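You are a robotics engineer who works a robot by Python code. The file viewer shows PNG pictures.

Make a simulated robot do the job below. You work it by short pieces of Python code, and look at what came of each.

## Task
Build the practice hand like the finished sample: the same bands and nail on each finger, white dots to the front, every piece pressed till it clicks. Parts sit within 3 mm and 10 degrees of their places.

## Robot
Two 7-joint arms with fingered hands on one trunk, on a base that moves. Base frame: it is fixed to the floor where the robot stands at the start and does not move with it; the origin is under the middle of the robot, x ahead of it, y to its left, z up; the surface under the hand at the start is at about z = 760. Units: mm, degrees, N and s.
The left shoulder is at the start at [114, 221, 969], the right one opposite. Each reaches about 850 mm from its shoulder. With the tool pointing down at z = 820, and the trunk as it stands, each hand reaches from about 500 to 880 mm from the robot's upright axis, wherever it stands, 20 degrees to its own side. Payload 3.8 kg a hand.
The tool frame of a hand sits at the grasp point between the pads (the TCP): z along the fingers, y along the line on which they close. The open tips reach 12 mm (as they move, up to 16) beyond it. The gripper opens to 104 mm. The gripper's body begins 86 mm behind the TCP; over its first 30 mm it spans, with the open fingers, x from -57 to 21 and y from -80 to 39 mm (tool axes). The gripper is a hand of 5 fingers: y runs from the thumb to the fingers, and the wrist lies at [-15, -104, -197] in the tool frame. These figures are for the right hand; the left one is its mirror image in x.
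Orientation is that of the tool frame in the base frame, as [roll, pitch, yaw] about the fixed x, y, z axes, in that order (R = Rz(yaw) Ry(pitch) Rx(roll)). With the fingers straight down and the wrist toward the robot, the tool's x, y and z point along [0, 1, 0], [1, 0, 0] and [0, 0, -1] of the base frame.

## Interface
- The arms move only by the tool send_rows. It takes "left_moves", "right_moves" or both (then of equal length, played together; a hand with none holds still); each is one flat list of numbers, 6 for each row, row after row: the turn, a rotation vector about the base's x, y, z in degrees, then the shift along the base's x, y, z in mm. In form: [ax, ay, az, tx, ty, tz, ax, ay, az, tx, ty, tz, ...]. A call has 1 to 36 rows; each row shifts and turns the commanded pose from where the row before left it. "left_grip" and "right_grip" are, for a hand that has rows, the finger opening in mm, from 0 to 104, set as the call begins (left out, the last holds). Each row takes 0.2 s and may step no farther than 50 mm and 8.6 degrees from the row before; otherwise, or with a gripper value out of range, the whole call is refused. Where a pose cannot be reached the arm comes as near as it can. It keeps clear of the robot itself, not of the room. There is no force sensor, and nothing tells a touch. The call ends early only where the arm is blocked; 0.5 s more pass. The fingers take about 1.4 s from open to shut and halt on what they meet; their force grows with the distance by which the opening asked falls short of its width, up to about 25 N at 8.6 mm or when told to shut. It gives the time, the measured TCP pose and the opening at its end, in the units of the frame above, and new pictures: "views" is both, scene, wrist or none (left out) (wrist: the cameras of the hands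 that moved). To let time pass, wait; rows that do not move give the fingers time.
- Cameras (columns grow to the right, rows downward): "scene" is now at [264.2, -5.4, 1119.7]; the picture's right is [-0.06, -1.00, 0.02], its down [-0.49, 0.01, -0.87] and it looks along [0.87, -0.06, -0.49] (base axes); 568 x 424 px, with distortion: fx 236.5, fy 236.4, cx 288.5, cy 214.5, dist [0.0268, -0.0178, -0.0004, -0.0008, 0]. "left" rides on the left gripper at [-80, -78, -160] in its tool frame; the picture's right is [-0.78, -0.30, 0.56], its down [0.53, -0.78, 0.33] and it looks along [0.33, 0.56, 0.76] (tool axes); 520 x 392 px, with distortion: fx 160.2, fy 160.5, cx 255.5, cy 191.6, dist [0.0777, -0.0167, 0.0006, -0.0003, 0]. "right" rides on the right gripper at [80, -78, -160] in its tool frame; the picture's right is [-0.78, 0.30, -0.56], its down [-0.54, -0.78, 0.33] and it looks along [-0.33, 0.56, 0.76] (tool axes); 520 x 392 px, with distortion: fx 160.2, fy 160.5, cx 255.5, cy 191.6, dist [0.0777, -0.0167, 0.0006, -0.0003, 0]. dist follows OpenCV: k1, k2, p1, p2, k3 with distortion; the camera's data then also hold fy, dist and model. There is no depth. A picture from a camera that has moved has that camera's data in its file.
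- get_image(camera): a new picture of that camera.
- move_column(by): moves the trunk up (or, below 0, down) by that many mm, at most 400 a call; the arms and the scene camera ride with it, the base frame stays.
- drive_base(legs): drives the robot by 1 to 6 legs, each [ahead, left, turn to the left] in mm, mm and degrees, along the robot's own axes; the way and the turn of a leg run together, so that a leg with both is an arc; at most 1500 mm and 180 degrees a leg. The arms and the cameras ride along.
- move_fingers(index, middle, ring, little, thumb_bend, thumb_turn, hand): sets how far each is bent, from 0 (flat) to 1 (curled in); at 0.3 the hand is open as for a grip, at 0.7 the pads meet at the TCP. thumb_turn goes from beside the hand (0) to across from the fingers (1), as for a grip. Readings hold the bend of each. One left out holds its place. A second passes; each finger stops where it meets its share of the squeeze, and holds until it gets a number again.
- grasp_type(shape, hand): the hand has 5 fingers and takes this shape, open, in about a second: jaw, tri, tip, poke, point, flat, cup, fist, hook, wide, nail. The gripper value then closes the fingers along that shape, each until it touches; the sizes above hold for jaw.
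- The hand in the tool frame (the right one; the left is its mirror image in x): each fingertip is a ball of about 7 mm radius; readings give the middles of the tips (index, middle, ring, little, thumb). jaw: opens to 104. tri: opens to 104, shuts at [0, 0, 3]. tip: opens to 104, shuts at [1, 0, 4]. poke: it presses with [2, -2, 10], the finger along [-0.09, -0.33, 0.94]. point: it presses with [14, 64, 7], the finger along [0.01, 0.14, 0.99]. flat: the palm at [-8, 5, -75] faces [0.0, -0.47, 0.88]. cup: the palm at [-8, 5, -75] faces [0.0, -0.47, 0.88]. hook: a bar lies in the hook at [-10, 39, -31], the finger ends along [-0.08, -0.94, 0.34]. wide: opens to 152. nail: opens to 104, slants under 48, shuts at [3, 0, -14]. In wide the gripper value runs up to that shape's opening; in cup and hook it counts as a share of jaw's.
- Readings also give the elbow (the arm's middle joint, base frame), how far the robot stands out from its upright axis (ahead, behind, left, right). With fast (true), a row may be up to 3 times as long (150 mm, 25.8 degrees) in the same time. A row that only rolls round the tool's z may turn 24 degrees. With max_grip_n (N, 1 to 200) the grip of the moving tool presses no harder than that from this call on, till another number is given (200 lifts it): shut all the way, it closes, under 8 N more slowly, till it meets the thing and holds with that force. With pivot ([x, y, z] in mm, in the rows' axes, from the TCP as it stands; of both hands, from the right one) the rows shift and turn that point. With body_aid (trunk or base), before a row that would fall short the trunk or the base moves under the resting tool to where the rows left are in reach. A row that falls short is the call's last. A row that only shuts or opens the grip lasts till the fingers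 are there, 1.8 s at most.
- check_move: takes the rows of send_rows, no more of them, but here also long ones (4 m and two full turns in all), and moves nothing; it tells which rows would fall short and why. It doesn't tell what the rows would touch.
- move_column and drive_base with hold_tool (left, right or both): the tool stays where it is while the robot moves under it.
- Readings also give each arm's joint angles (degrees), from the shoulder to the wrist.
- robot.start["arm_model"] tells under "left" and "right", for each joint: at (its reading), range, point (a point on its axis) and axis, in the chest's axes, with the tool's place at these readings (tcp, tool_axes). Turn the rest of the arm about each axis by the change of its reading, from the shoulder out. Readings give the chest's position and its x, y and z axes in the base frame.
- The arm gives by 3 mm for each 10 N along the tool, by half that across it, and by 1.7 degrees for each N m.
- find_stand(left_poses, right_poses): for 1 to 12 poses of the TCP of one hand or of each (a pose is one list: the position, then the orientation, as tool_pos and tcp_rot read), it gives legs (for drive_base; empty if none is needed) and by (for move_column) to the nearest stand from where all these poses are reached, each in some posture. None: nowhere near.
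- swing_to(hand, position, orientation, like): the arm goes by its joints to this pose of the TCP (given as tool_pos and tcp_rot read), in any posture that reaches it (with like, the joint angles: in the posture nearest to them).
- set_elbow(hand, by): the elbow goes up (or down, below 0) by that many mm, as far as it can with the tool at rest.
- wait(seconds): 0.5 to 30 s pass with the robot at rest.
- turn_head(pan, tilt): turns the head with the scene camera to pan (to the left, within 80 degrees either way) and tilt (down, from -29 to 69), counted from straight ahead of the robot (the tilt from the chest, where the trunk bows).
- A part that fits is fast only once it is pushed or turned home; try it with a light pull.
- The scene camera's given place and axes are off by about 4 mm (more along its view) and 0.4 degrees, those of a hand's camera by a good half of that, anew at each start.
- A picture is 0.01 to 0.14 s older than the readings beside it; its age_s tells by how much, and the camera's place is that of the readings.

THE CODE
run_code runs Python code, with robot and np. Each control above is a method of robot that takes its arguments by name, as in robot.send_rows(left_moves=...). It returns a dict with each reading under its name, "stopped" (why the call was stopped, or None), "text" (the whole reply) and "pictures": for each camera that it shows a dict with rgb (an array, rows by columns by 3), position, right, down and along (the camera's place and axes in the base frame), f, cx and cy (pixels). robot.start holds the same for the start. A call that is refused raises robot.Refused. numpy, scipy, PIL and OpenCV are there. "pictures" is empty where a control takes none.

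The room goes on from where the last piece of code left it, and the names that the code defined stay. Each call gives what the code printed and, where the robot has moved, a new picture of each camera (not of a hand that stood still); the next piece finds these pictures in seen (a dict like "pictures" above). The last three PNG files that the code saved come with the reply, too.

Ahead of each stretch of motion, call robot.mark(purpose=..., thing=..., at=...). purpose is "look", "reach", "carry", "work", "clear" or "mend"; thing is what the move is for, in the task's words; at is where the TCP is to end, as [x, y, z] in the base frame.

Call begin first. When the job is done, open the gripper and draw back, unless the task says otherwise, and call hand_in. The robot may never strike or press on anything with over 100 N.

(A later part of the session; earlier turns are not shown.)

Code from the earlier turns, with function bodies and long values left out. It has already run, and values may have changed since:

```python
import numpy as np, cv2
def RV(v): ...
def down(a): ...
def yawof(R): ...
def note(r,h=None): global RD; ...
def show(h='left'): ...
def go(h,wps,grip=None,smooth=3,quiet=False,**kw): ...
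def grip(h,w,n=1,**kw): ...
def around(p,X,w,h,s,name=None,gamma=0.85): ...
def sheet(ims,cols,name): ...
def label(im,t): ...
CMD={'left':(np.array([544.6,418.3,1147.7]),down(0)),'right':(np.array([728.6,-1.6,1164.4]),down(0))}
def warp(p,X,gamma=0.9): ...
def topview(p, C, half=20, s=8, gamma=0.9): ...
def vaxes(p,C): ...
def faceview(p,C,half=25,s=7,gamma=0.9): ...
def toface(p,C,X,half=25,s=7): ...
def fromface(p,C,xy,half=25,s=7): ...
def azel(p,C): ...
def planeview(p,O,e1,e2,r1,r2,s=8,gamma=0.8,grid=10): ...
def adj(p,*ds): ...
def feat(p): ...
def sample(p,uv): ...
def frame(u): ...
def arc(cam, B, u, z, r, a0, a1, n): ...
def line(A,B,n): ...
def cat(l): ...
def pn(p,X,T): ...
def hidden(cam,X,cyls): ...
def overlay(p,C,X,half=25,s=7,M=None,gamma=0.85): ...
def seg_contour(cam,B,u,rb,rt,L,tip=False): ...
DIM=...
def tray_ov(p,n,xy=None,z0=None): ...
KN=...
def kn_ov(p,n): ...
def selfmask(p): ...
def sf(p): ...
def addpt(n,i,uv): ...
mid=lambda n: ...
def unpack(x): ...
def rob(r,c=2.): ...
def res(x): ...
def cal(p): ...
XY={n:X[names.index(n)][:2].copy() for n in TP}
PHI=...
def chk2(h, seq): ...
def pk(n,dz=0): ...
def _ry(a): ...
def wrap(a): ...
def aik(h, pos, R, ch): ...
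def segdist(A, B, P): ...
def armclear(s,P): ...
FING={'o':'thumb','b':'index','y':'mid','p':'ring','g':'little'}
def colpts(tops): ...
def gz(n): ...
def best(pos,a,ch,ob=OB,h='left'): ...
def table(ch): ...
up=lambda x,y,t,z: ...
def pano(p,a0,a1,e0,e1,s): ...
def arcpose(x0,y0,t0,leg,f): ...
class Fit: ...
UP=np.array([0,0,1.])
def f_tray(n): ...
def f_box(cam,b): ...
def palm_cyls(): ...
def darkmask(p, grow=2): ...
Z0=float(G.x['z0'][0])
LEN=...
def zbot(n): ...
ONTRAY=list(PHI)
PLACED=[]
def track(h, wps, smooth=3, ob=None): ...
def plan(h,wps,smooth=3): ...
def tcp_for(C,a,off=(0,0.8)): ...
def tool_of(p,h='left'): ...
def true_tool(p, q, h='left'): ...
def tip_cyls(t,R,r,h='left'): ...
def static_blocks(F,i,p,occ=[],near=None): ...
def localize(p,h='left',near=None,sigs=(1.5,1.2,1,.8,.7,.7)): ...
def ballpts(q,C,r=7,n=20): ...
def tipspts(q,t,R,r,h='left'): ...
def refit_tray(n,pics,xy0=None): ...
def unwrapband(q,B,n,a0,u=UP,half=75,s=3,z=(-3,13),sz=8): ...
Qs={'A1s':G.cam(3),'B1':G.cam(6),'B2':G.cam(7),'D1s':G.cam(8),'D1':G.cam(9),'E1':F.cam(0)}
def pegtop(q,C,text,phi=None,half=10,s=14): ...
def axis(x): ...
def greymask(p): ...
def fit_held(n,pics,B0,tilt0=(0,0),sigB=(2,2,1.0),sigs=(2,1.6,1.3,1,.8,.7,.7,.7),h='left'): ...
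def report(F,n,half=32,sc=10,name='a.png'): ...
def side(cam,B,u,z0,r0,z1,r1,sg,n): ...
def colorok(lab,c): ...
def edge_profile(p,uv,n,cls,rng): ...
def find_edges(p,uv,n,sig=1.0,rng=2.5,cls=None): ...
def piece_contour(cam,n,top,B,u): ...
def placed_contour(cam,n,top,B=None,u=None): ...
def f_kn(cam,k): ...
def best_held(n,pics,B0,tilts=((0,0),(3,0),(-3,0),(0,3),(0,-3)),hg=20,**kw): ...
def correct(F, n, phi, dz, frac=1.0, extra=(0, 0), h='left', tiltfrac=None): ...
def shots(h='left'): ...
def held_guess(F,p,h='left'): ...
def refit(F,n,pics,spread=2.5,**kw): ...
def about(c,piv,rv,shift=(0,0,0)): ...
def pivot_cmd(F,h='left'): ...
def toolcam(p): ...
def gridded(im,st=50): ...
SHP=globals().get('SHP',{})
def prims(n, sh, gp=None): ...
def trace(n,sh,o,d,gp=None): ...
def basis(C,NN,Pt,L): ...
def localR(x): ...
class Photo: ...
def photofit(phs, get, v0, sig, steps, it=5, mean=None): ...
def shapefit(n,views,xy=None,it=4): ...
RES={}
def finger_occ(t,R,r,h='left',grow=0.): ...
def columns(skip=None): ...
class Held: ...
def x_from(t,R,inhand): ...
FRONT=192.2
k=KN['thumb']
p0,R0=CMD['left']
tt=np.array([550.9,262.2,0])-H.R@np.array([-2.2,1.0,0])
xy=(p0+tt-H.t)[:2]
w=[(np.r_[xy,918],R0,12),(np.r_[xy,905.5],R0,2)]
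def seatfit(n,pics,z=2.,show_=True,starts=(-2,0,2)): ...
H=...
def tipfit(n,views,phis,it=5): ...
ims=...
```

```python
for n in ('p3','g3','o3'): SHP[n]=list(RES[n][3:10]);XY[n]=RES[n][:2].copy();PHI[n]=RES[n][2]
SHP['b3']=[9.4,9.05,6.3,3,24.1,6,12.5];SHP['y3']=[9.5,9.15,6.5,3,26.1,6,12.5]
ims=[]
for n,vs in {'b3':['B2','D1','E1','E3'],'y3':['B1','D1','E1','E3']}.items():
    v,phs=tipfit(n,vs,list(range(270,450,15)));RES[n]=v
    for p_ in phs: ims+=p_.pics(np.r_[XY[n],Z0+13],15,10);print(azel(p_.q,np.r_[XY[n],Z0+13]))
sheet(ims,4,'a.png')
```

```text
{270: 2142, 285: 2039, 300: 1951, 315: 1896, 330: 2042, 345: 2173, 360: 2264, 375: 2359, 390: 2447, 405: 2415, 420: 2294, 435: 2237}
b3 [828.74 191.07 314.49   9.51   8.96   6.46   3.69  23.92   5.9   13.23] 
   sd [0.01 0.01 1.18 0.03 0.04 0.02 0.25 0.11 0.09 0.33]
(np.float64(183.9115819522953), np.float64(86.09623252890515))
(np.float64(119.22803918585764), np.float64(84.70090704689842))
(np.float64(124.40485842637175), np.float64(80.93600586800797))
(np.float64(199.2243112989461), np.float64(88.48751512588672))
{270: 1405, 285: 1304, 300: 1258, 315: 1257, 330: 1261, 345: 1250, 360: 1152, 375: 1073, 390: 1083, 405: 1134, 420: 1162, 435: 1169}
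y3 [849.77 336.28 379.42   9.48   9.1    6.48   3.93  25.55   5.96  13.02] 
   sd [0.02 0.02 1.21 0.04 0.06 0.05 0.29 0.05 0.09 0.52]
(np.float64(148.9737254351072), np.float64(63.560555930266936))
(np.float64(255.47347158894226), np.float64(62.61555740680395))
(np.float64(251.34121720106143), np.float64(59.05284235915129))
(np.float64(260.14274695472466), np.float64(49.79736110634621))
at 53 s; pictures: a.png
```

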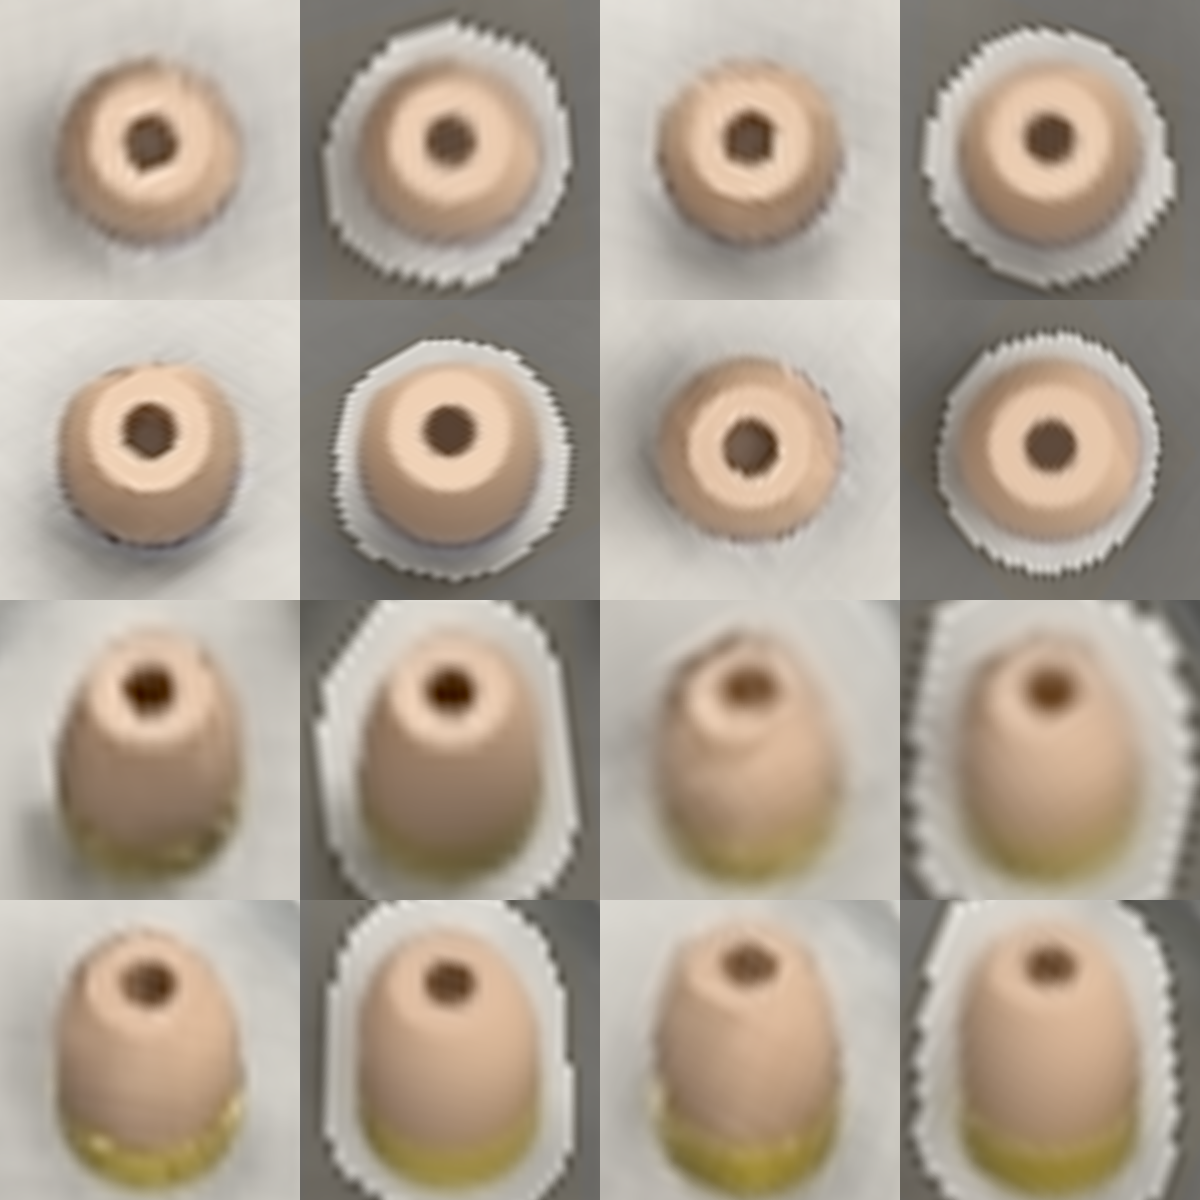

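```python
for n in ('b3','y3'): SHP[n]=list(RES[n][3:10]);XY[n]=RES[n][:2].copy();PHI[n]=RES[n][2]%360
lib14=r'''
NAME={'o':'orange','b':'blue','y':'yellow','p':'purple','g':'green'};PART={'1':'base','2':'middle','3':'tip'};FN={'o':'thumb','b':'index finger','y':'middle finger','p':'ring finger','g':'little finger'}
def nm(n): return '%s %s segment of the %s'%(NAME[n[0]],PART[n[1]],FN[n[0]])
def fl(p): return [float(round(x,1)) for x in p]
def unwrap_to(a,a0): return a0+wrap(a-a0)
def turn_wps(pts,h='left'):
    # pts: (pos,yaw,v,om) with yaw unwrapped; long turns are split so that they go the way meant
    out=[];p0=CMD[h][0];a0=YAW[h]
    for w in pts:
        p,a=np.array(w[0],float),w[1];n=max(1,int(np.ceil(abs(a-a0)/90)))
        for k in range(1,n+1): out.append((p0+(p-p0)*k/n,down(a0+(a-a0)*k/n),*w[2:]))
        p0,a0=p,a
    return out
def run(pts,grip=None,smooth=3,h='left',**kw):
    w=turn_wps(pts,h)
    if not plan(h,w,smooth): raise RuntimeError('not in reach')
    go(h,w,grip=grip,smooth=smooth,**kw);YAW[h]=pts[-1][1]
class OnTray:
    def __init__(s,n,pics,h='left',it=5):
        s.n=n;s.Q=[localize(p,h)[1] for p in pics];s.t,s.R=true_tool(pics[0],s.Q[0],h);s.cmd=pics[0]['cmd'][h]
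        oc=finger_occ(s.t,s.R,pics[0]['read'],h)+columns()+palm_cyls()+[(*XY[m],Z0,Z0+LEN[m]+7,DIM[m][0]+1) for m in ONTRAY if m!=n]
        x0=np.r_[XY[n],Z0,0,0,PHI[n]];s.phs=[Photo(q,n,x0,SHP[n],oc) for q in s.Q];s.phs=[p for p in s.phs if p.m.sum()>60]
        v,sd,c=photofit(s.phs,lambda v,k:(np.r_[v[:2],Z0,0,0,v[2]],SHP[n],None),[*XY[n],PHI[n]],[1.5,1.5,4],[.3,.3,3],it);s.x=np.r_[v[:2],Z0,0,0,v[2]]
        s.inhand=(s.R.T@(s.x[:3]-s.t),s.R.T@localR(s.x))
        print(n,'moved',v[:2]-XY[n],'dot %.1f (was %.1f)'%(v[2],PHI[n]),'sd',sd,'tool-cmd',s.t-s.cmd[0],'in hand',s.inhand[0])
    def ims(s,half=24,sc=7): return [i for p in s.phs for i in p.pics(s.x[:3]+[0,0,LEN[s.n]*.5],half,sc)]
GH={'o3':13.5,'b1':24,'y1':27,'p1':25,'g1':21,'b2':16,'y2':18,'p2':17,'g2':13.5,'b3':13,'y3':13,'p3':13,'g3':13}
INH=np.array([.7,1.5])
def grasp_tcp(n,a,xy=None): return tcp_for([*(XY[n] if xy is None else xy),Z0+GH[n]+3.6],a,INH)
def hover_z(n): return max(Z0+LEN[n]+(8 if n[1]!='3' else 1)+20,Z0+GH[n]+3.6+15)
'''
open('lib14.py','w').write(lib14); exec(lib14)
YAW={'left':12.}
robot.mark(purpose="clear",thing=nm('o1'),at=[552,266,950])
run([(CMD['left'][0]+[0,0,12],12,6),(CMD['left'][0]+[0,4,46],12,20)],smooth=2)
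r=robot.grasp_type(shape='tri',hand='left');note(r)
E18=shots();H=seatfit('o1',E18,0.5,False,(0,));ims=H.ims(28,7)
n='o3';a=-133;ERR=np.array([-1.5,0.6,1.0]);g=grasp_tcp(n,a)-ERR
robot.mark(purpose="reach",thing=nm(n),at=fl(g))
run([((600,320,950),-35),(np.r_[g[:2],hover_z(n)+25],a),(np.r_[g[:2],hover_z(n)],a,18)],grip=33)
P1=shots();T=OnTray(n,P1);sheet(ims+T.ims(28,7),4,'a.png')
```

```text
5 rows: every row is in reach
   model: arm clearance 165, ik err 0.3, q end [ 23. 132.  29. 131. 105. -95. 112.] elbow [ 477.  588. 1179.]
left t 54.4 pos [551.  269.9 950.3] yaw 11.8 err [-1.33  1.9  -1.2 ] rot [-0.73  0.05 -0.2 ] open 0.0 stopped None
   q [23.7, 131.8, 28.5, 131.8, 105.6, -94.5, 112.3] elbow [478.0, 589.4, 1178.6] chest [109.5, 364.5, 985.2]
   tips [[-1.9, 1.5, 3.1], [9.3, -3.9, -46.6], [25.3, -6.9, -54.5], [38.6, -8.0, -62.1], [-6.4, -3.4, -40.8]] [0.71, 0.93, 0.95, 0.96, 1.0, 1.0]
     [549.71 261.15 855.38   0.26   0.55 193.18] 557
o1 off [-0.47 -0.1   0.68] tilt [0.26 0.55] dot 193.2 sd [0.15 0.12 0.13 0.26 0.23 1.1 ] | tool-cmd [-2.13  1.29 -1.36] in hand [-6.83 -1.95 94.84] [-0.14  0.25]
22 rows: every row is in reach
   model: arm clearance 206, ik err 0.3, q end [  18.   67.   32.   93.  106. -113.  -74.] elbow [530. 634. 869.]
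left t 60.4 pos [689.6 395.3 810.3] yaw -132.8 err [-0.55  1.47 -1.1 ] rot [0.13 0.43 0.2 ] open 34.2 stopped None
   q [90.0, 100.1, -66.1, 93.3, 130.9, -91.0, -86.4] elbow [520.7, 670.7, 991.7] chest [109.9, 363.4, 986.0]
   tips [[-7.6, 23.1, 4.0], [9.0, 23.6, 3.3], [25.3, -6.9, -54.5], [36.4, -7.9, -62.3], [0.1, -24.2, 3.4]] [0.58, 0.57, 0.95, 0.96, 0.57, 1.0]
o3 moved [-0.2  -0.29] dot 32.4 (was 35.0) sd [0.04 0.05 1.42] tool-cmd [ 1.53  2.95 -0.88] in hand [ 0.45  5.46 48.64]
at 60 s; pictures: scene, left, a.png
```

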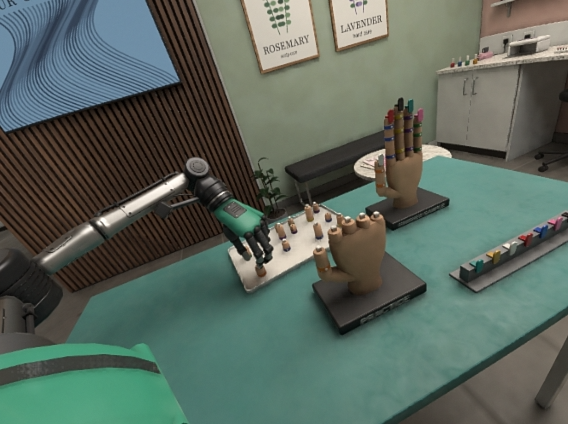

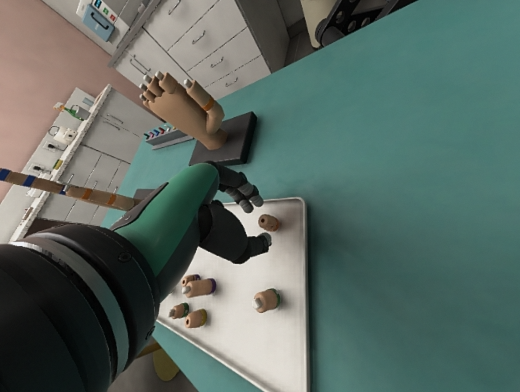

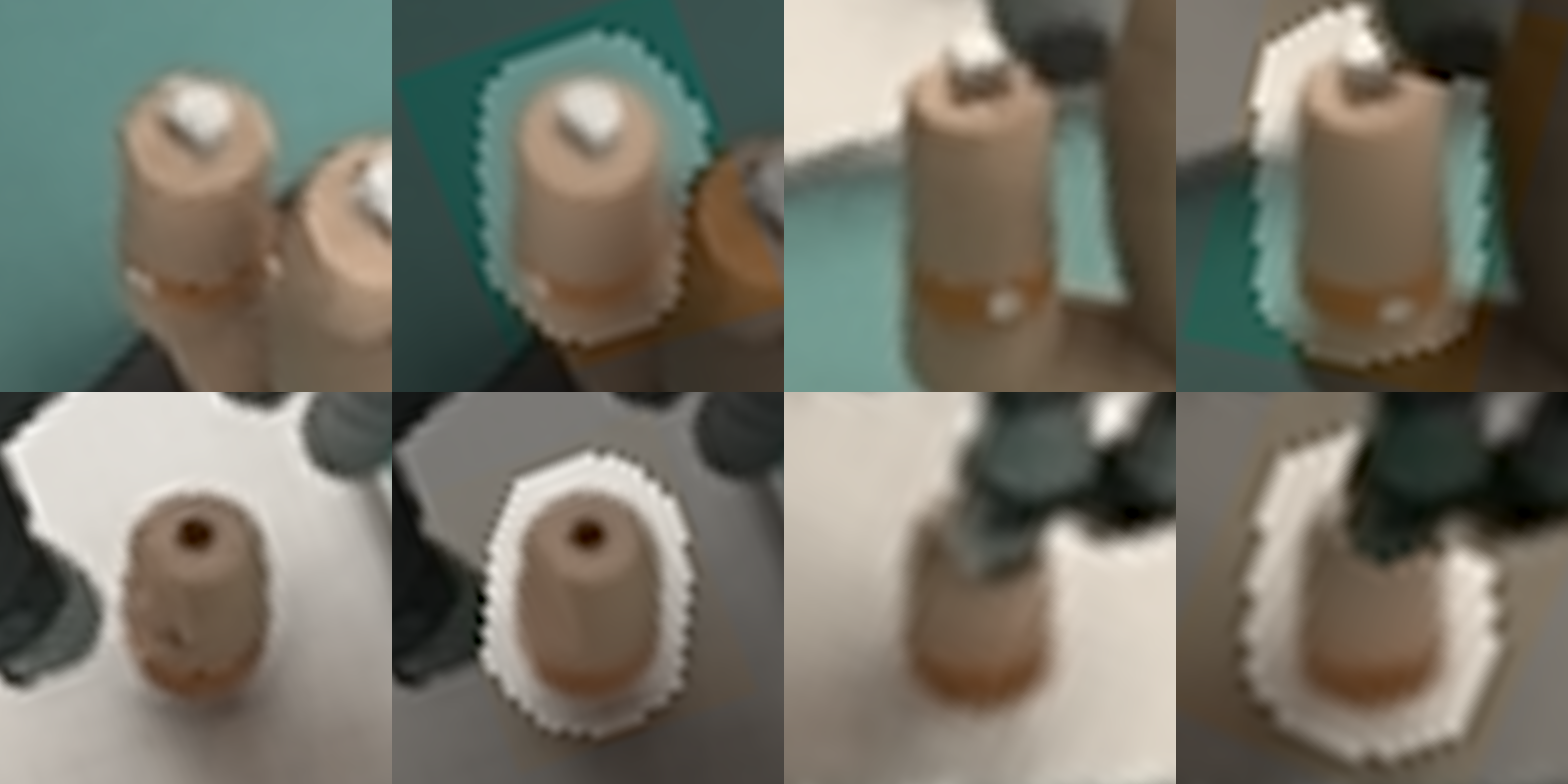

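```python
INH=np.array([.7,2.0])
def descend(T,a=None,dz=0.3):
    n=T.n;a=YAW['left'] if a is None else a;dR=down(a)@T.cmd[1].T;R=dR@T.R
    tn=T.x[:3]-R@np.array([INH[0],INH[1],GH[n]+3.6+dz]);c=T.cmd[0]+tn-T.t;z0=CMD['left'][0][2]
    run([(np.r_[c[:2],z0-7],a,7,4),(c,a,9)],smooth=2)
descend(T)
P2=shots();T2=OnTray(n,P2)
grip('left',0,max_grip_n=7.5)
P3=shots();H3=Held(n,P3,inhand=T2.inhand,sig=(2,2,1,2,2,6))
sheet(T2.ims(24,8)+H3.ims(24,8),4,'a.png')
```

```text
5 rows: every row is in reach
   model: arm clearance 257, ik err 0.1, q end [ 88. 100. -70.  95. 131. -86. -89.] elbow [520. 672. 991.]
left t 61.7 pos [685.6 392.  778.5] yaw -132.8 err [-1.78  0.47 -1.68] rot [0.19 0.5  0.2 ] open 34.2 stopped None
   q [87.7, 100.3, -69.2, 94.6, 131.1, -86.2, -88.9] elbow [520.7, 670.7, 991.7] chest [110.0, 363.4, 985.9]
   tips [[-7.6, 23.1, 4.0], [9.0, 23.6, 3.3], [25.3, -6.9, -54.5], [36.4, -7.9, -62.3], [0.1, -24.2, 3.4]] [0.58, 0.57, 0.95, 0.96, 0.57, 1.0]
o3 moved [-0.46 -0.41] dot 32.2 (was 35.0) sd [0.07 0.08 1.2 ] tool-cmd [-0.05  1.58 -1.69] in hand [ 0.88  0.21 16.58]
left t 63.2 pos [685.3 392.8 780.5] yaw -132.8 err [-2.08  1.27  0.32] rot [0.13 0.43 0.2 ] open 14.9 stopped None
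   q [87.7, 100.3, -69.2, 94.7, 131.1, -86.2, -88.9] elbow [517.7, 673.9, 992.7] chest [109.8, 363.4, 986.0]
   tips [[-8.8, 10.2, 3.8], [8.9, 13.5, 3.5], [25.3, -6.9, -54.5], [36.4, -7.9, -62.3], [0.7, -18.0, 3.6]] [0.68, 0.66, 0.95, 0.96, 0.62, 1.0]
o3 off [ 138.52  132.34 -128.46] tilt [-0.25  0.33] dot 30.6 sd [0.27 0.41 0.39 0.71 0.89 1.45] | tool-cmd [-0.63  1.   -0.03] in hand [ 0.84 -2.17 16.99] [-0.83  0.14]
at 63 s; pictures: scene, left, a.png
```

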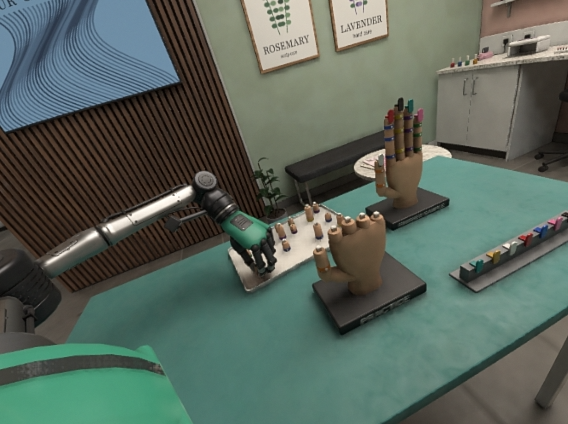

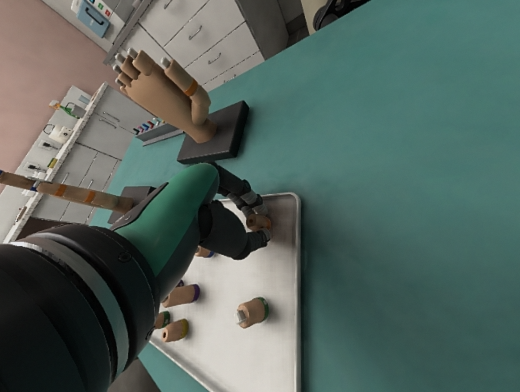

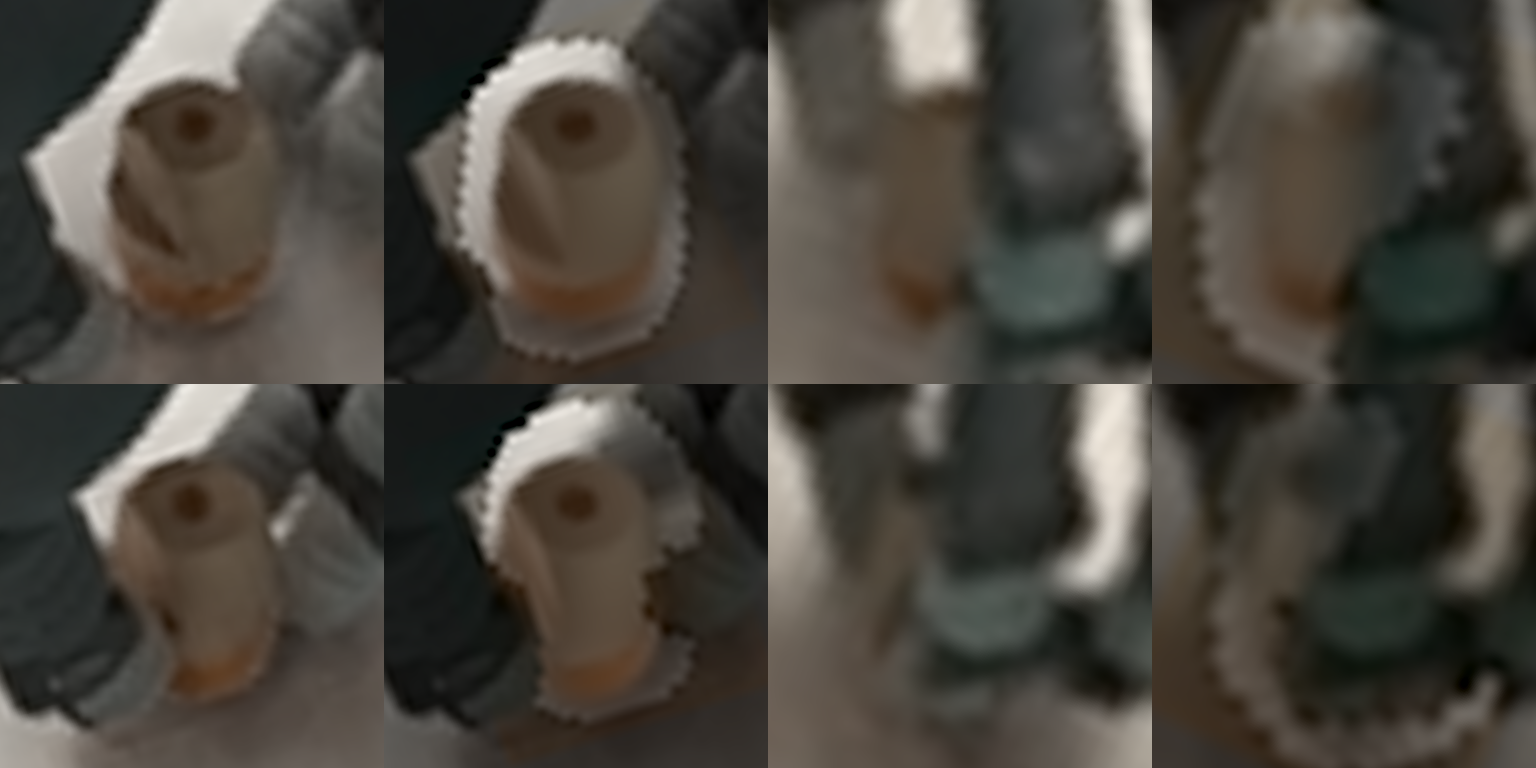

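```python
def place_pose(n,inhand,dz,err,a_hint):
    M=inhand[1];Rd=RV([0,0,FRONT])@M.T;a=unwrap_to(yawof(Rd),a_hint);k=KN[FING[n[0]]]
    return np.array([k[0],k[1],zbot(n)+dz])-down(a)@inhand[0]-err,a
ONTRAY.remove(n)
ph_,a2=place_pose(n,H3.inhand,13,np.array([-2.3,1.0,0]),25);print(ph_,a2)
p0=CMD['left'][0];robot.mark(purpose="carry",thing=nm(n),at=fl(ph_-[0,0,13]))
run([(p0+[0,0,12],a,7),(p0+[0,0,70],a+10,28),((585,300,960),0),(ph_+[0,3,30],a2,30),(ph_,a2,12)],max_grip_n=10)
P4=shots();H=Held(n,P4,prev=H3);sheet(H.ims(24,8),4,'a.png')
sheet([faceview(H.Q[i],H.x[:3],45,7,0.65) for i in (0,1)],2,'b.png')
```

```text
[554.79 260.56 921.59] 29.006256266102127
28 rows: every row is in reach
   model: arm clearance 172, ik err 0.2, q end [ 17. 145.  25. 128. 113. -90. 128.] elbow [ 455.  538. 1215.]
left t 69.2 pos [553.7 261.4 922.4] yaw 29.0 err [-1.09  0.84  0.81] rot [-0.45 -0.02 -0.01] open 10.9 stopped None
   q [12.7, 137.6, 31.2, 128.1, 108.9, -97.3, 130.7] elbow [485.5, 544.7, 1190.0] chest [109.8, 363.2, 985.9]
   tips [[-8.9, 8.9, 4.0], [8.8, 12.0, 2.6], [24.8, -4.1, -65.7], [37.3, -4.5, -70.7], [-0.3, -15.4, 3.4]] [0.69, 0.67, 1.0, 1.0, 0.64, 1.0]
o3 off [-0.58 -0.28 14.11] tilt [-1.01 -1.82] dot 196.1 sd [0.19 0.16 0.14 0.39 0.39 0.89] | tool-cmd [-2.12 -0.49  1.31] in hand [ 2.43 -2.17 17.18] [-1.6  -2.01]
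at 69 s; pictures: scene, left, a.png, b.png
```

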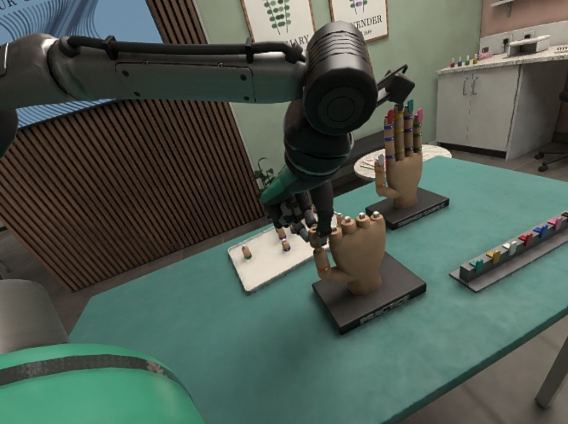

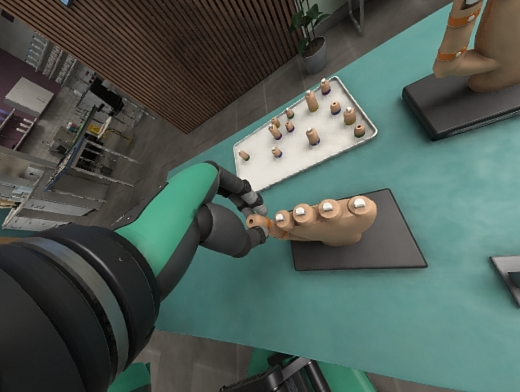

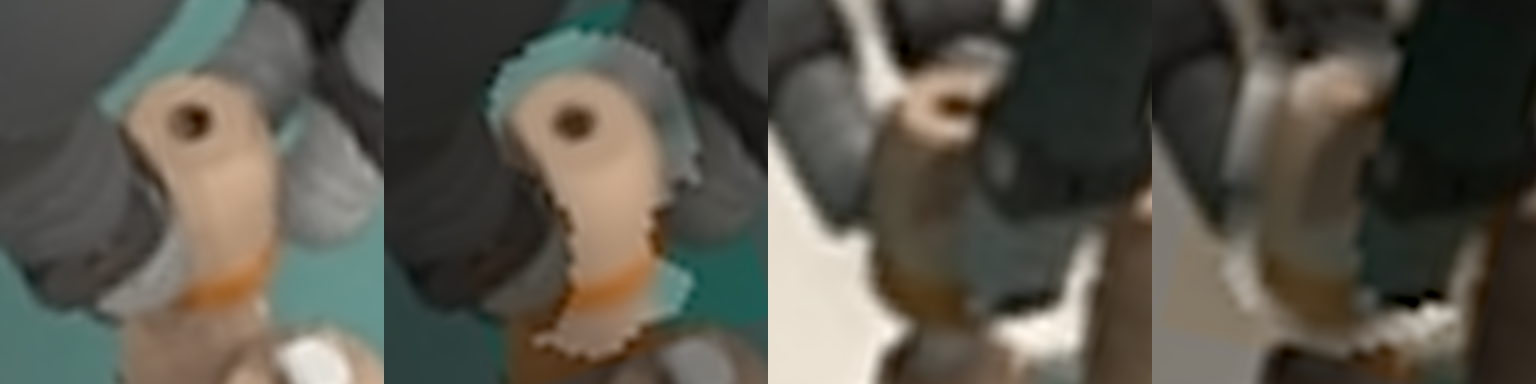

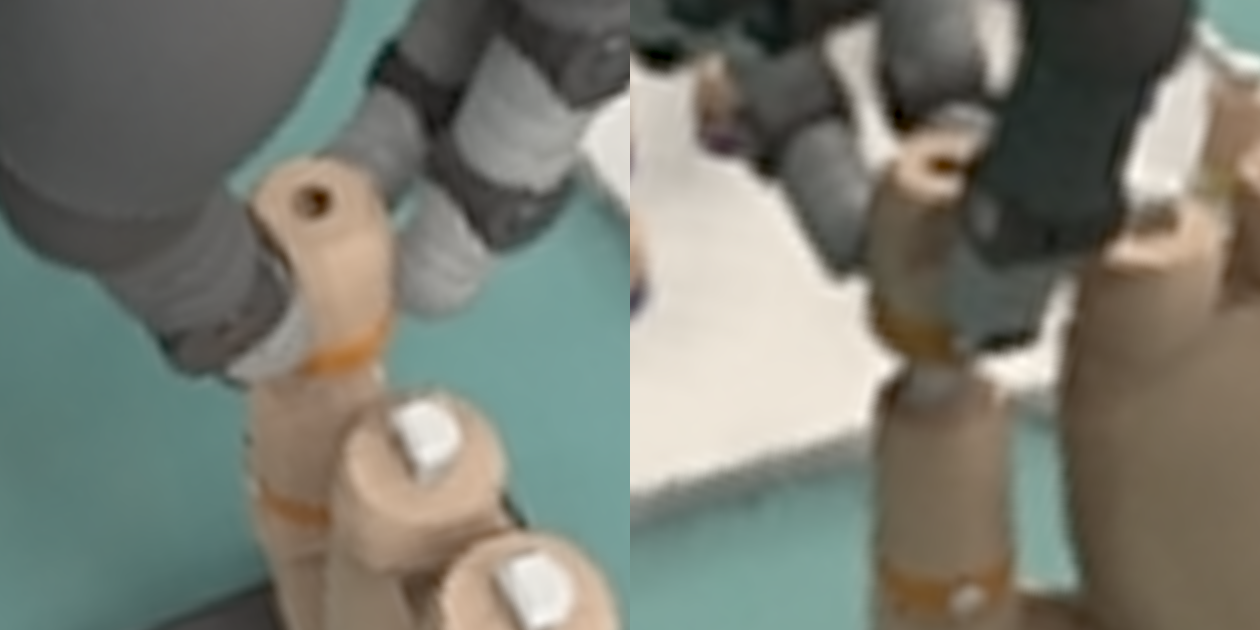

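```python
def insert(H,dz,extra=(0,0),tf=.6,yf=1.,v=2.,**kw):
    pa,Ra=H.aim(10.,extra,tf,yf);pb,_=H.aim(dz,extra,tf,yf);w=[(pa,Ra,3,2.5),(pb,Ra,v)]
    robot.mark(purpose="work",thing="press on the "+nm(H.n),at=fl(pb))
    if not plan('left',w,2): raise RuntimeError('reach')
    go('left',w,smooth=2,**kw);YAW['left']=unwrap_to(yawof(Ra),YAW['left'])
insert(H,2.0,(-.3,.2),.6,.6)
P5=shots();H5=Held(n,P5,prev=H,sig=(1.5,1.5,2,2,2,5));sheet(H5.ims(24,8),4,'a.png')
```

```text
7 rows: every row is in reach
   model: arm clearance 163, ik err 0.1, q end [ 13. 136.  30. 130. 106. -95. 130.] elbow [ 492.  550. 1184.]
left t 70.7 pos [552.9 261.2 915.1] yaw 26.9 err [-2.32 -0.04  5.63] rot [-0.72 -0.21  0.24] open 11.6 stopped None
   q [13.3, 135.5, 30.2, 129.9, 107.0, -95.5, 130.1] elbow [492.7, 552.0, 1184.9] chest [109.0, 364.2, 985.7]
   tips [[-8.7, 8.5, 2.7], [10.5, 10.1, 3.2], [24.8, -4.1, -65.7], [37.3, -4.5, -70.7], [-0.3, -15.4, 3.4]] [0.7, 0.69, 1.0, 1.0, 0.64, 1.0]
o3 off [-0.65 -0.18  5.95] tilt [-2.92  1.94] dot 196.7 sd [0.18 0.12 0.08 0.37 0.27 1.2 ] | tool-cmd [-2.73 -0.43  5.93] in hand [ 2.03 -2.15 17.85] [ 1.63 -2.88]
at 71 s; pictures: scene, left, a.png
```

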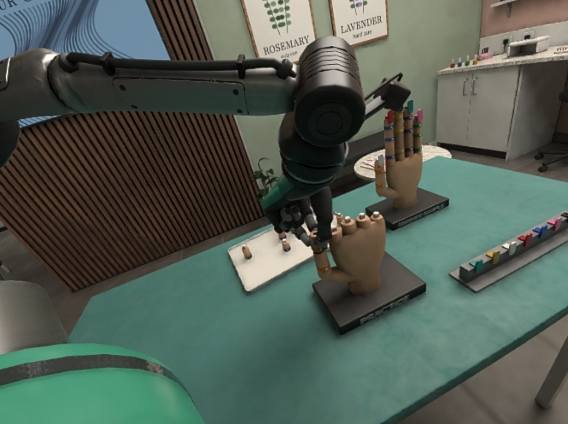

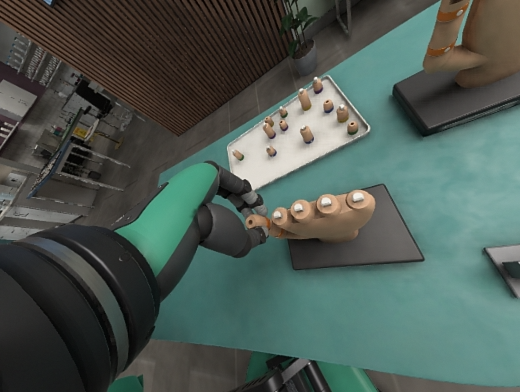

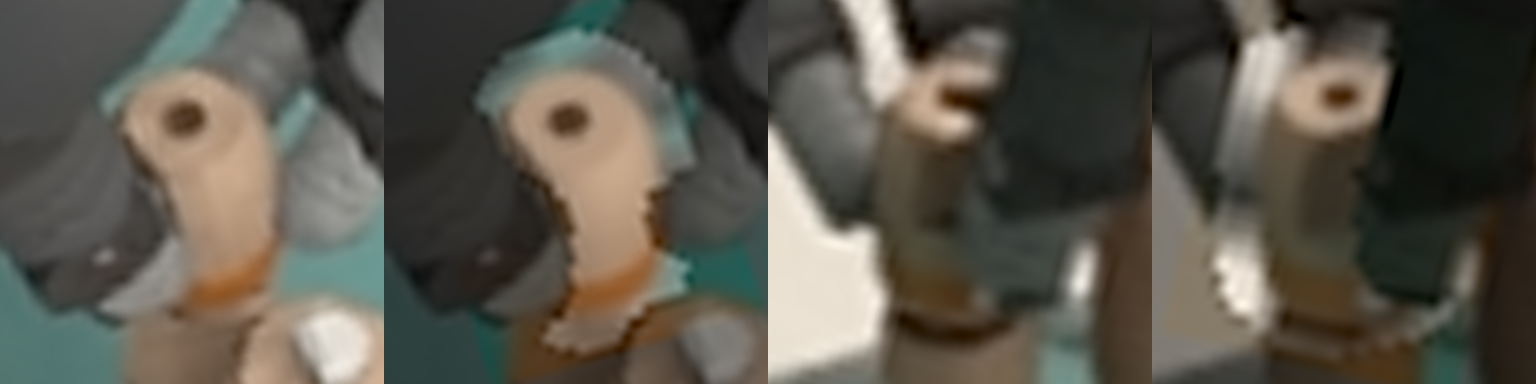

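```python
piv=CMD['left'][0]+H5.x[:3]-H5.t
rv=np.degrees(np.cross(axis(H5.x),UP))*.7
c1=about(CMD['left'],piv,rv+[0,0,-5],(0.6,0.3,2.0))
go('left',[(*c1,1,1.3)],smooth=1)
P6=shots();H6=Held(n,P6,x0=H5.x+[0,0,-1,1.5,-1,-4],sig=(1.5,1.5,2,2,2,5),starts=[np.zeros(6),np.array([0,0,-2,0,0,0])]);sheet(H6.ims(24,8),4,'a.png')
```

```text
left t 72.0 pos [553.5 261.6 913.9] yaw 21.7 err [-2.9   0.77  2.56] rot [-0.58 -0.2   0.05] open 11.4 stopped None
   q [13.5, 133.7, 30.1, 129.7, 106.0, -95.0, 123.8] elbow [492.8, 556.3, 1177.1] chest [109.1, 363.9, 985.5]
   tips [[-8.7, 8.5, 2.7], [10.5, 10.1, 3.2], [24.8, -4.1, -65.7], [37.3, -4.5, -70.7], [-1.1, -14.3, 2.7]] [0.7, 0.69, 1.0, 1.0, 0.64, 1.0]
     [550.35 261.13 897.04  -1.81  -0.85 196.84] 814
     [549.72 260.87 896.95  -0.51  -0.31 196.86] 845
o3 off [ 0.16 -0.11  5.43] tilt [-1.81 -0.85] dot 196.8 sd [0.21 0.13 0.1  0.45 0.31 0.71] | tool-cmd [-5.17  1.5   2.35] in hand [-1.01 -0.57 16.68] [ 0.65 -4.39]
at 72 s; pictures: scene, left, a.png
```

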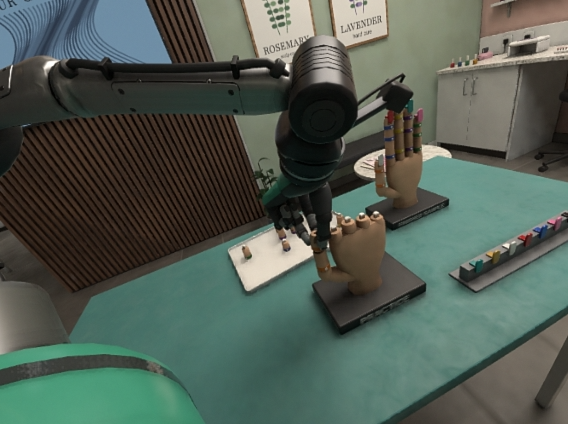

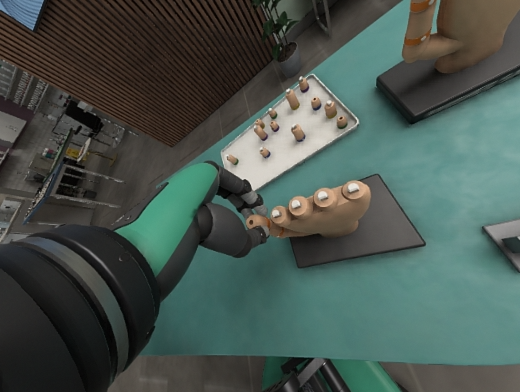

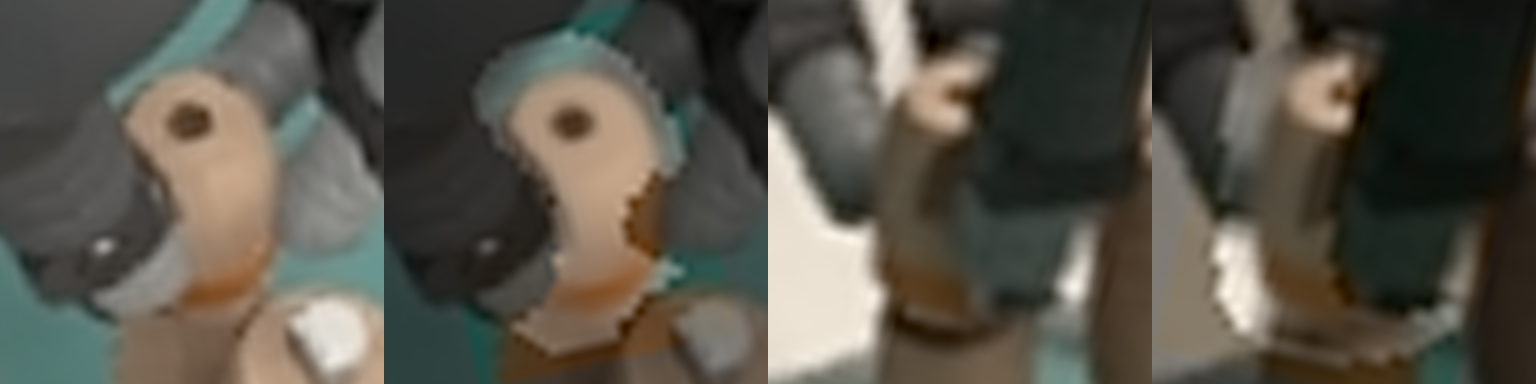

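```python
go('left',[(CMD['left'][0]+[0,0,2.0],CMD['left'][1],2)],grip=24,smooth=1,quiet=True)
p0=CMD['left'][0]
YAW['left']=yawof(CMD['left'][1])
run([(p0+[0,0,14],YAW['left'],5),(p0+[0,0,42],20,16)],smooth=2)
P7=shots();H7=seatfit(n,P7,4.5,starts=(-2,0))
```

```text
6 rows: every row is in reach
   model: arm clearance 166, ik err 0.1, q end [ 17. 135.  32. 127. 107. -99. 119.] elbow [ 483.  566. 1185.]
left t 74.5 pos [553.8 262.4 955.8] yaw 19.8 err [-2.6   1.57  0.46] rot [-0.54  0.02 -0.2 ] open 24.3 stopped None
   q [17.2, 133.9, 33.3, 127.4, 107.2, -99.2, 119.4] elbow [483.4, 567.7, 1181.6] chest [109.3, 363.9, 985.7]
   tips [[-8.9, 18.8, 4.5], [9.2, 18.2, 3.0], [25.2, -7.2, -55.8], [36.7, -8.3, -62.4], [0.1, -19.8, 3.6]] [0.61, 0.61, 0.95, 0.96, 0.6, 1.0]
     [550.69 261.47 896.95  -3.    -1.62 195.79] 850
     [550.76 261.42 896.98  -3.16  -1.5  195.61] 853
o3 off [0.5  0.23 5.35] tilt [-3.   -1.62] dot 195.8 sd [0.1  0.07 0.07 0.23 0.19 0.69] | tool-cmd [-4.77  1.28 -0.22] in hand [ 0.25 -0.89 58.17] [-1.02 -3.58]
at 75 s; pictures: scene, left, a.png
```

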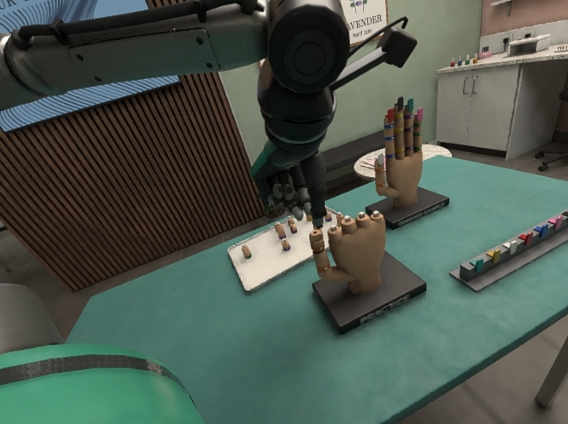

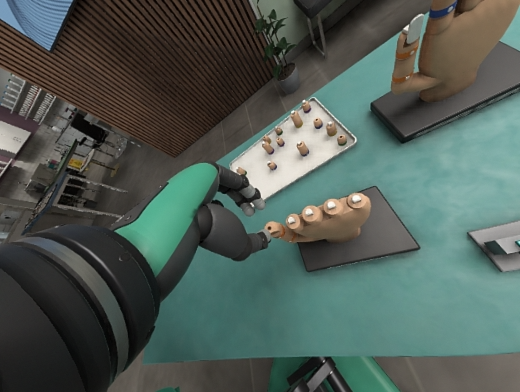

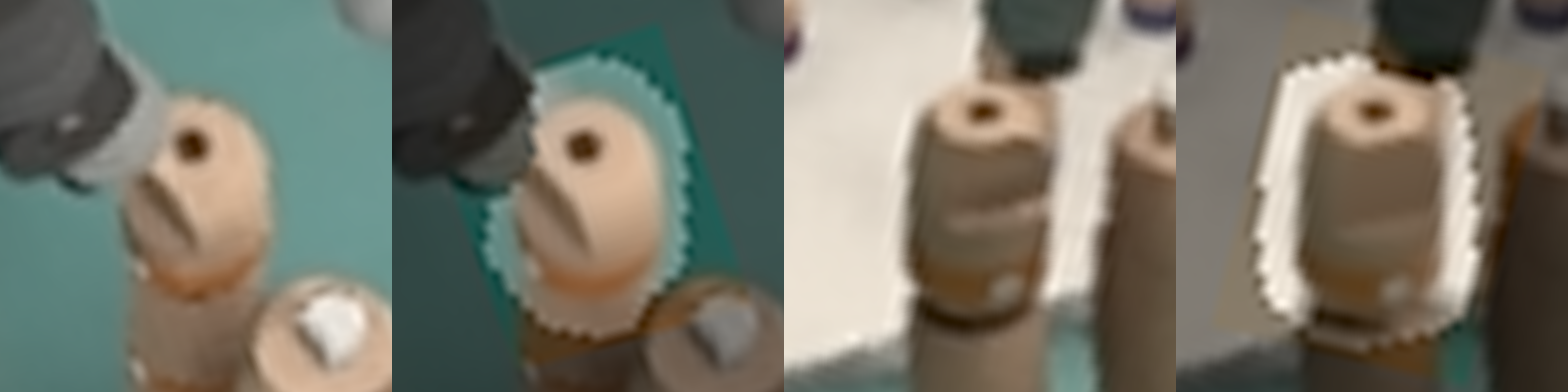

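```python
r=robot.grasp_type(shape='poke',hand='left');note(r);show()
top=H7.x[:3]+axis(H7.x)*SHP[n][4];tt=np.r_[(top[:2]+np.array(KN['thumb'][:2]))/2,0]-down(20)@np.array([-2.2,1.5,0]);xy=(CMD['left'][0]+tt-H7.t)[:2];print(xy-CMD['left'][0][:2])
run([(np.r_[xy,941],20,8),(np.r_[xy,932],20,2)],smooth=2)
P8=shots();H8=seatfit(n,P8,3,False,starts=(-2.5,0,2));ims=H8.ims(28,7)
run([(np.r_[xy,926],20,2)],smooth=1)
P9=shots();H9=seatfit(n,P9,2,False,starts=(-1.5,0,2.5));sheet(ims+H9.ims(28,7),4,'a.png')
```

```text
left t 76.1 pos [555.  261.1 954.7] yaw 19.8 err [-1.4   0.27 -0.64] rot [-0.44  0.05 -0.2 ] open 0.0 stopped None
   q [17.1, 133.9, 33.3, 127.4, 107.2, -99.2, 119.5] elbow [483.4, 567.7, 1181.6] chest [109.3, 363.8, 985.7]
   tips [[-2.4, 5.7, 4.6], [8.7, -4.5, -41.3], [25.3, -5.6, -50.5], [37.9, -8.5, -57.2], [-11.0, 1.1, -37.6]] [0.67, 0.9, 0.92, 0.93, 1.0, 0.94]
[-4.09  0.4 ]
8 rows: every row is in reach
   model: arm clearance 186, ik err 0.1, q end [ 15. 134.  32. 130. 106. -97. 122.] elbow [ 490.  562. 1181.]
left t 78.2 pos [551.7 260.3 937.2] yaw 20.0 err [-0.61 -0.94  5.2 ] rot [-0.78 -0.5   0.  ] open 0.0 stopped None
   q [15.9, 133.9, 32.3, 129.9, 105.7, -97.1, 122.5] elbow [488.0, 566.9, 1182.9] chest [109.0, 363.9, 985.8]
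   tips [[-2.9, -1.9, 2.0], [9.4, -4.1, -46.8], [25.3, -6.6, -55.2], [36.7, -9.0, -62.5], [-6.2, -3.2, -41.7]] [0.71, 0.93, 0.95, 0.96, 1.0, 1.0]
     [549.61 261.47 894.57   1.07  -4.71 194.63] 1045
     [549.34 261.55 896.26   0.6   -5.96 197.09] 899
     [549.21 261.38 896.8    1.1   -5.73 196.04] 916
o3 off [-0.84  0.3   4.66] tilt [ 0.6  -5.96] dot 197.1 sd [0.12 0.09 0.12 0.35 0.3  0.7 ] | tool-cmd [-0.76 -1.13  4.91] in hand [ 2.8  -1.75 40.6 ] [-6.75 -1.25]
3 rows: every row is in reach
   model: arm clearance 180, ik err 0.1, q end [ 15. 134.  32. 131. 105. -96. 123.] elbow [ 491.  561. 1181.]
left t 79.3 pos [550.7 260.3 933.4] yaw 19.9 err [-1.61 -0.94  7.4 ] rot [-0.87 -0.53 -0.1 ] open 0.0 stopped None
   q [15.8, 133.8, 32.1, 130.4, 105.4, -96.7, 123.1] elbow [488.0, 565.1, 1184.0] chest [108.7, 364.4, 985.7]
   tips [[-2.9, -1.9, 2.0], [9.4, -4.1, -46.8], [25.3, -6.6, -55.2], [36.7, -9.0, -62.5], [-6.0, -4.0, -41.6]] [0.71, 0.93, 0.95, 0.96, 1.0, 1.0]
     [549.7  261.25 892.28   3.32  -1.91 193.28] 826
     [549.69 261.23 892.56   3.12  -1.88 193.55] 827
     [549.68 261.27 894.11   2.69  -2.28 193.45] 835
o3 off [-0.48  0.01  0.68] tilt [ 3.32 -1.91] dot 193.3 sd [0.13 0.09 0.12 0.42 0.31 0.7 ] | tool-cmd [-2.05 -0.99  8.44] in hand [ 1.91 -0.34 42.13] [-3.98  2.67]
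at 80 s; pictures: scene, left, a.png
```

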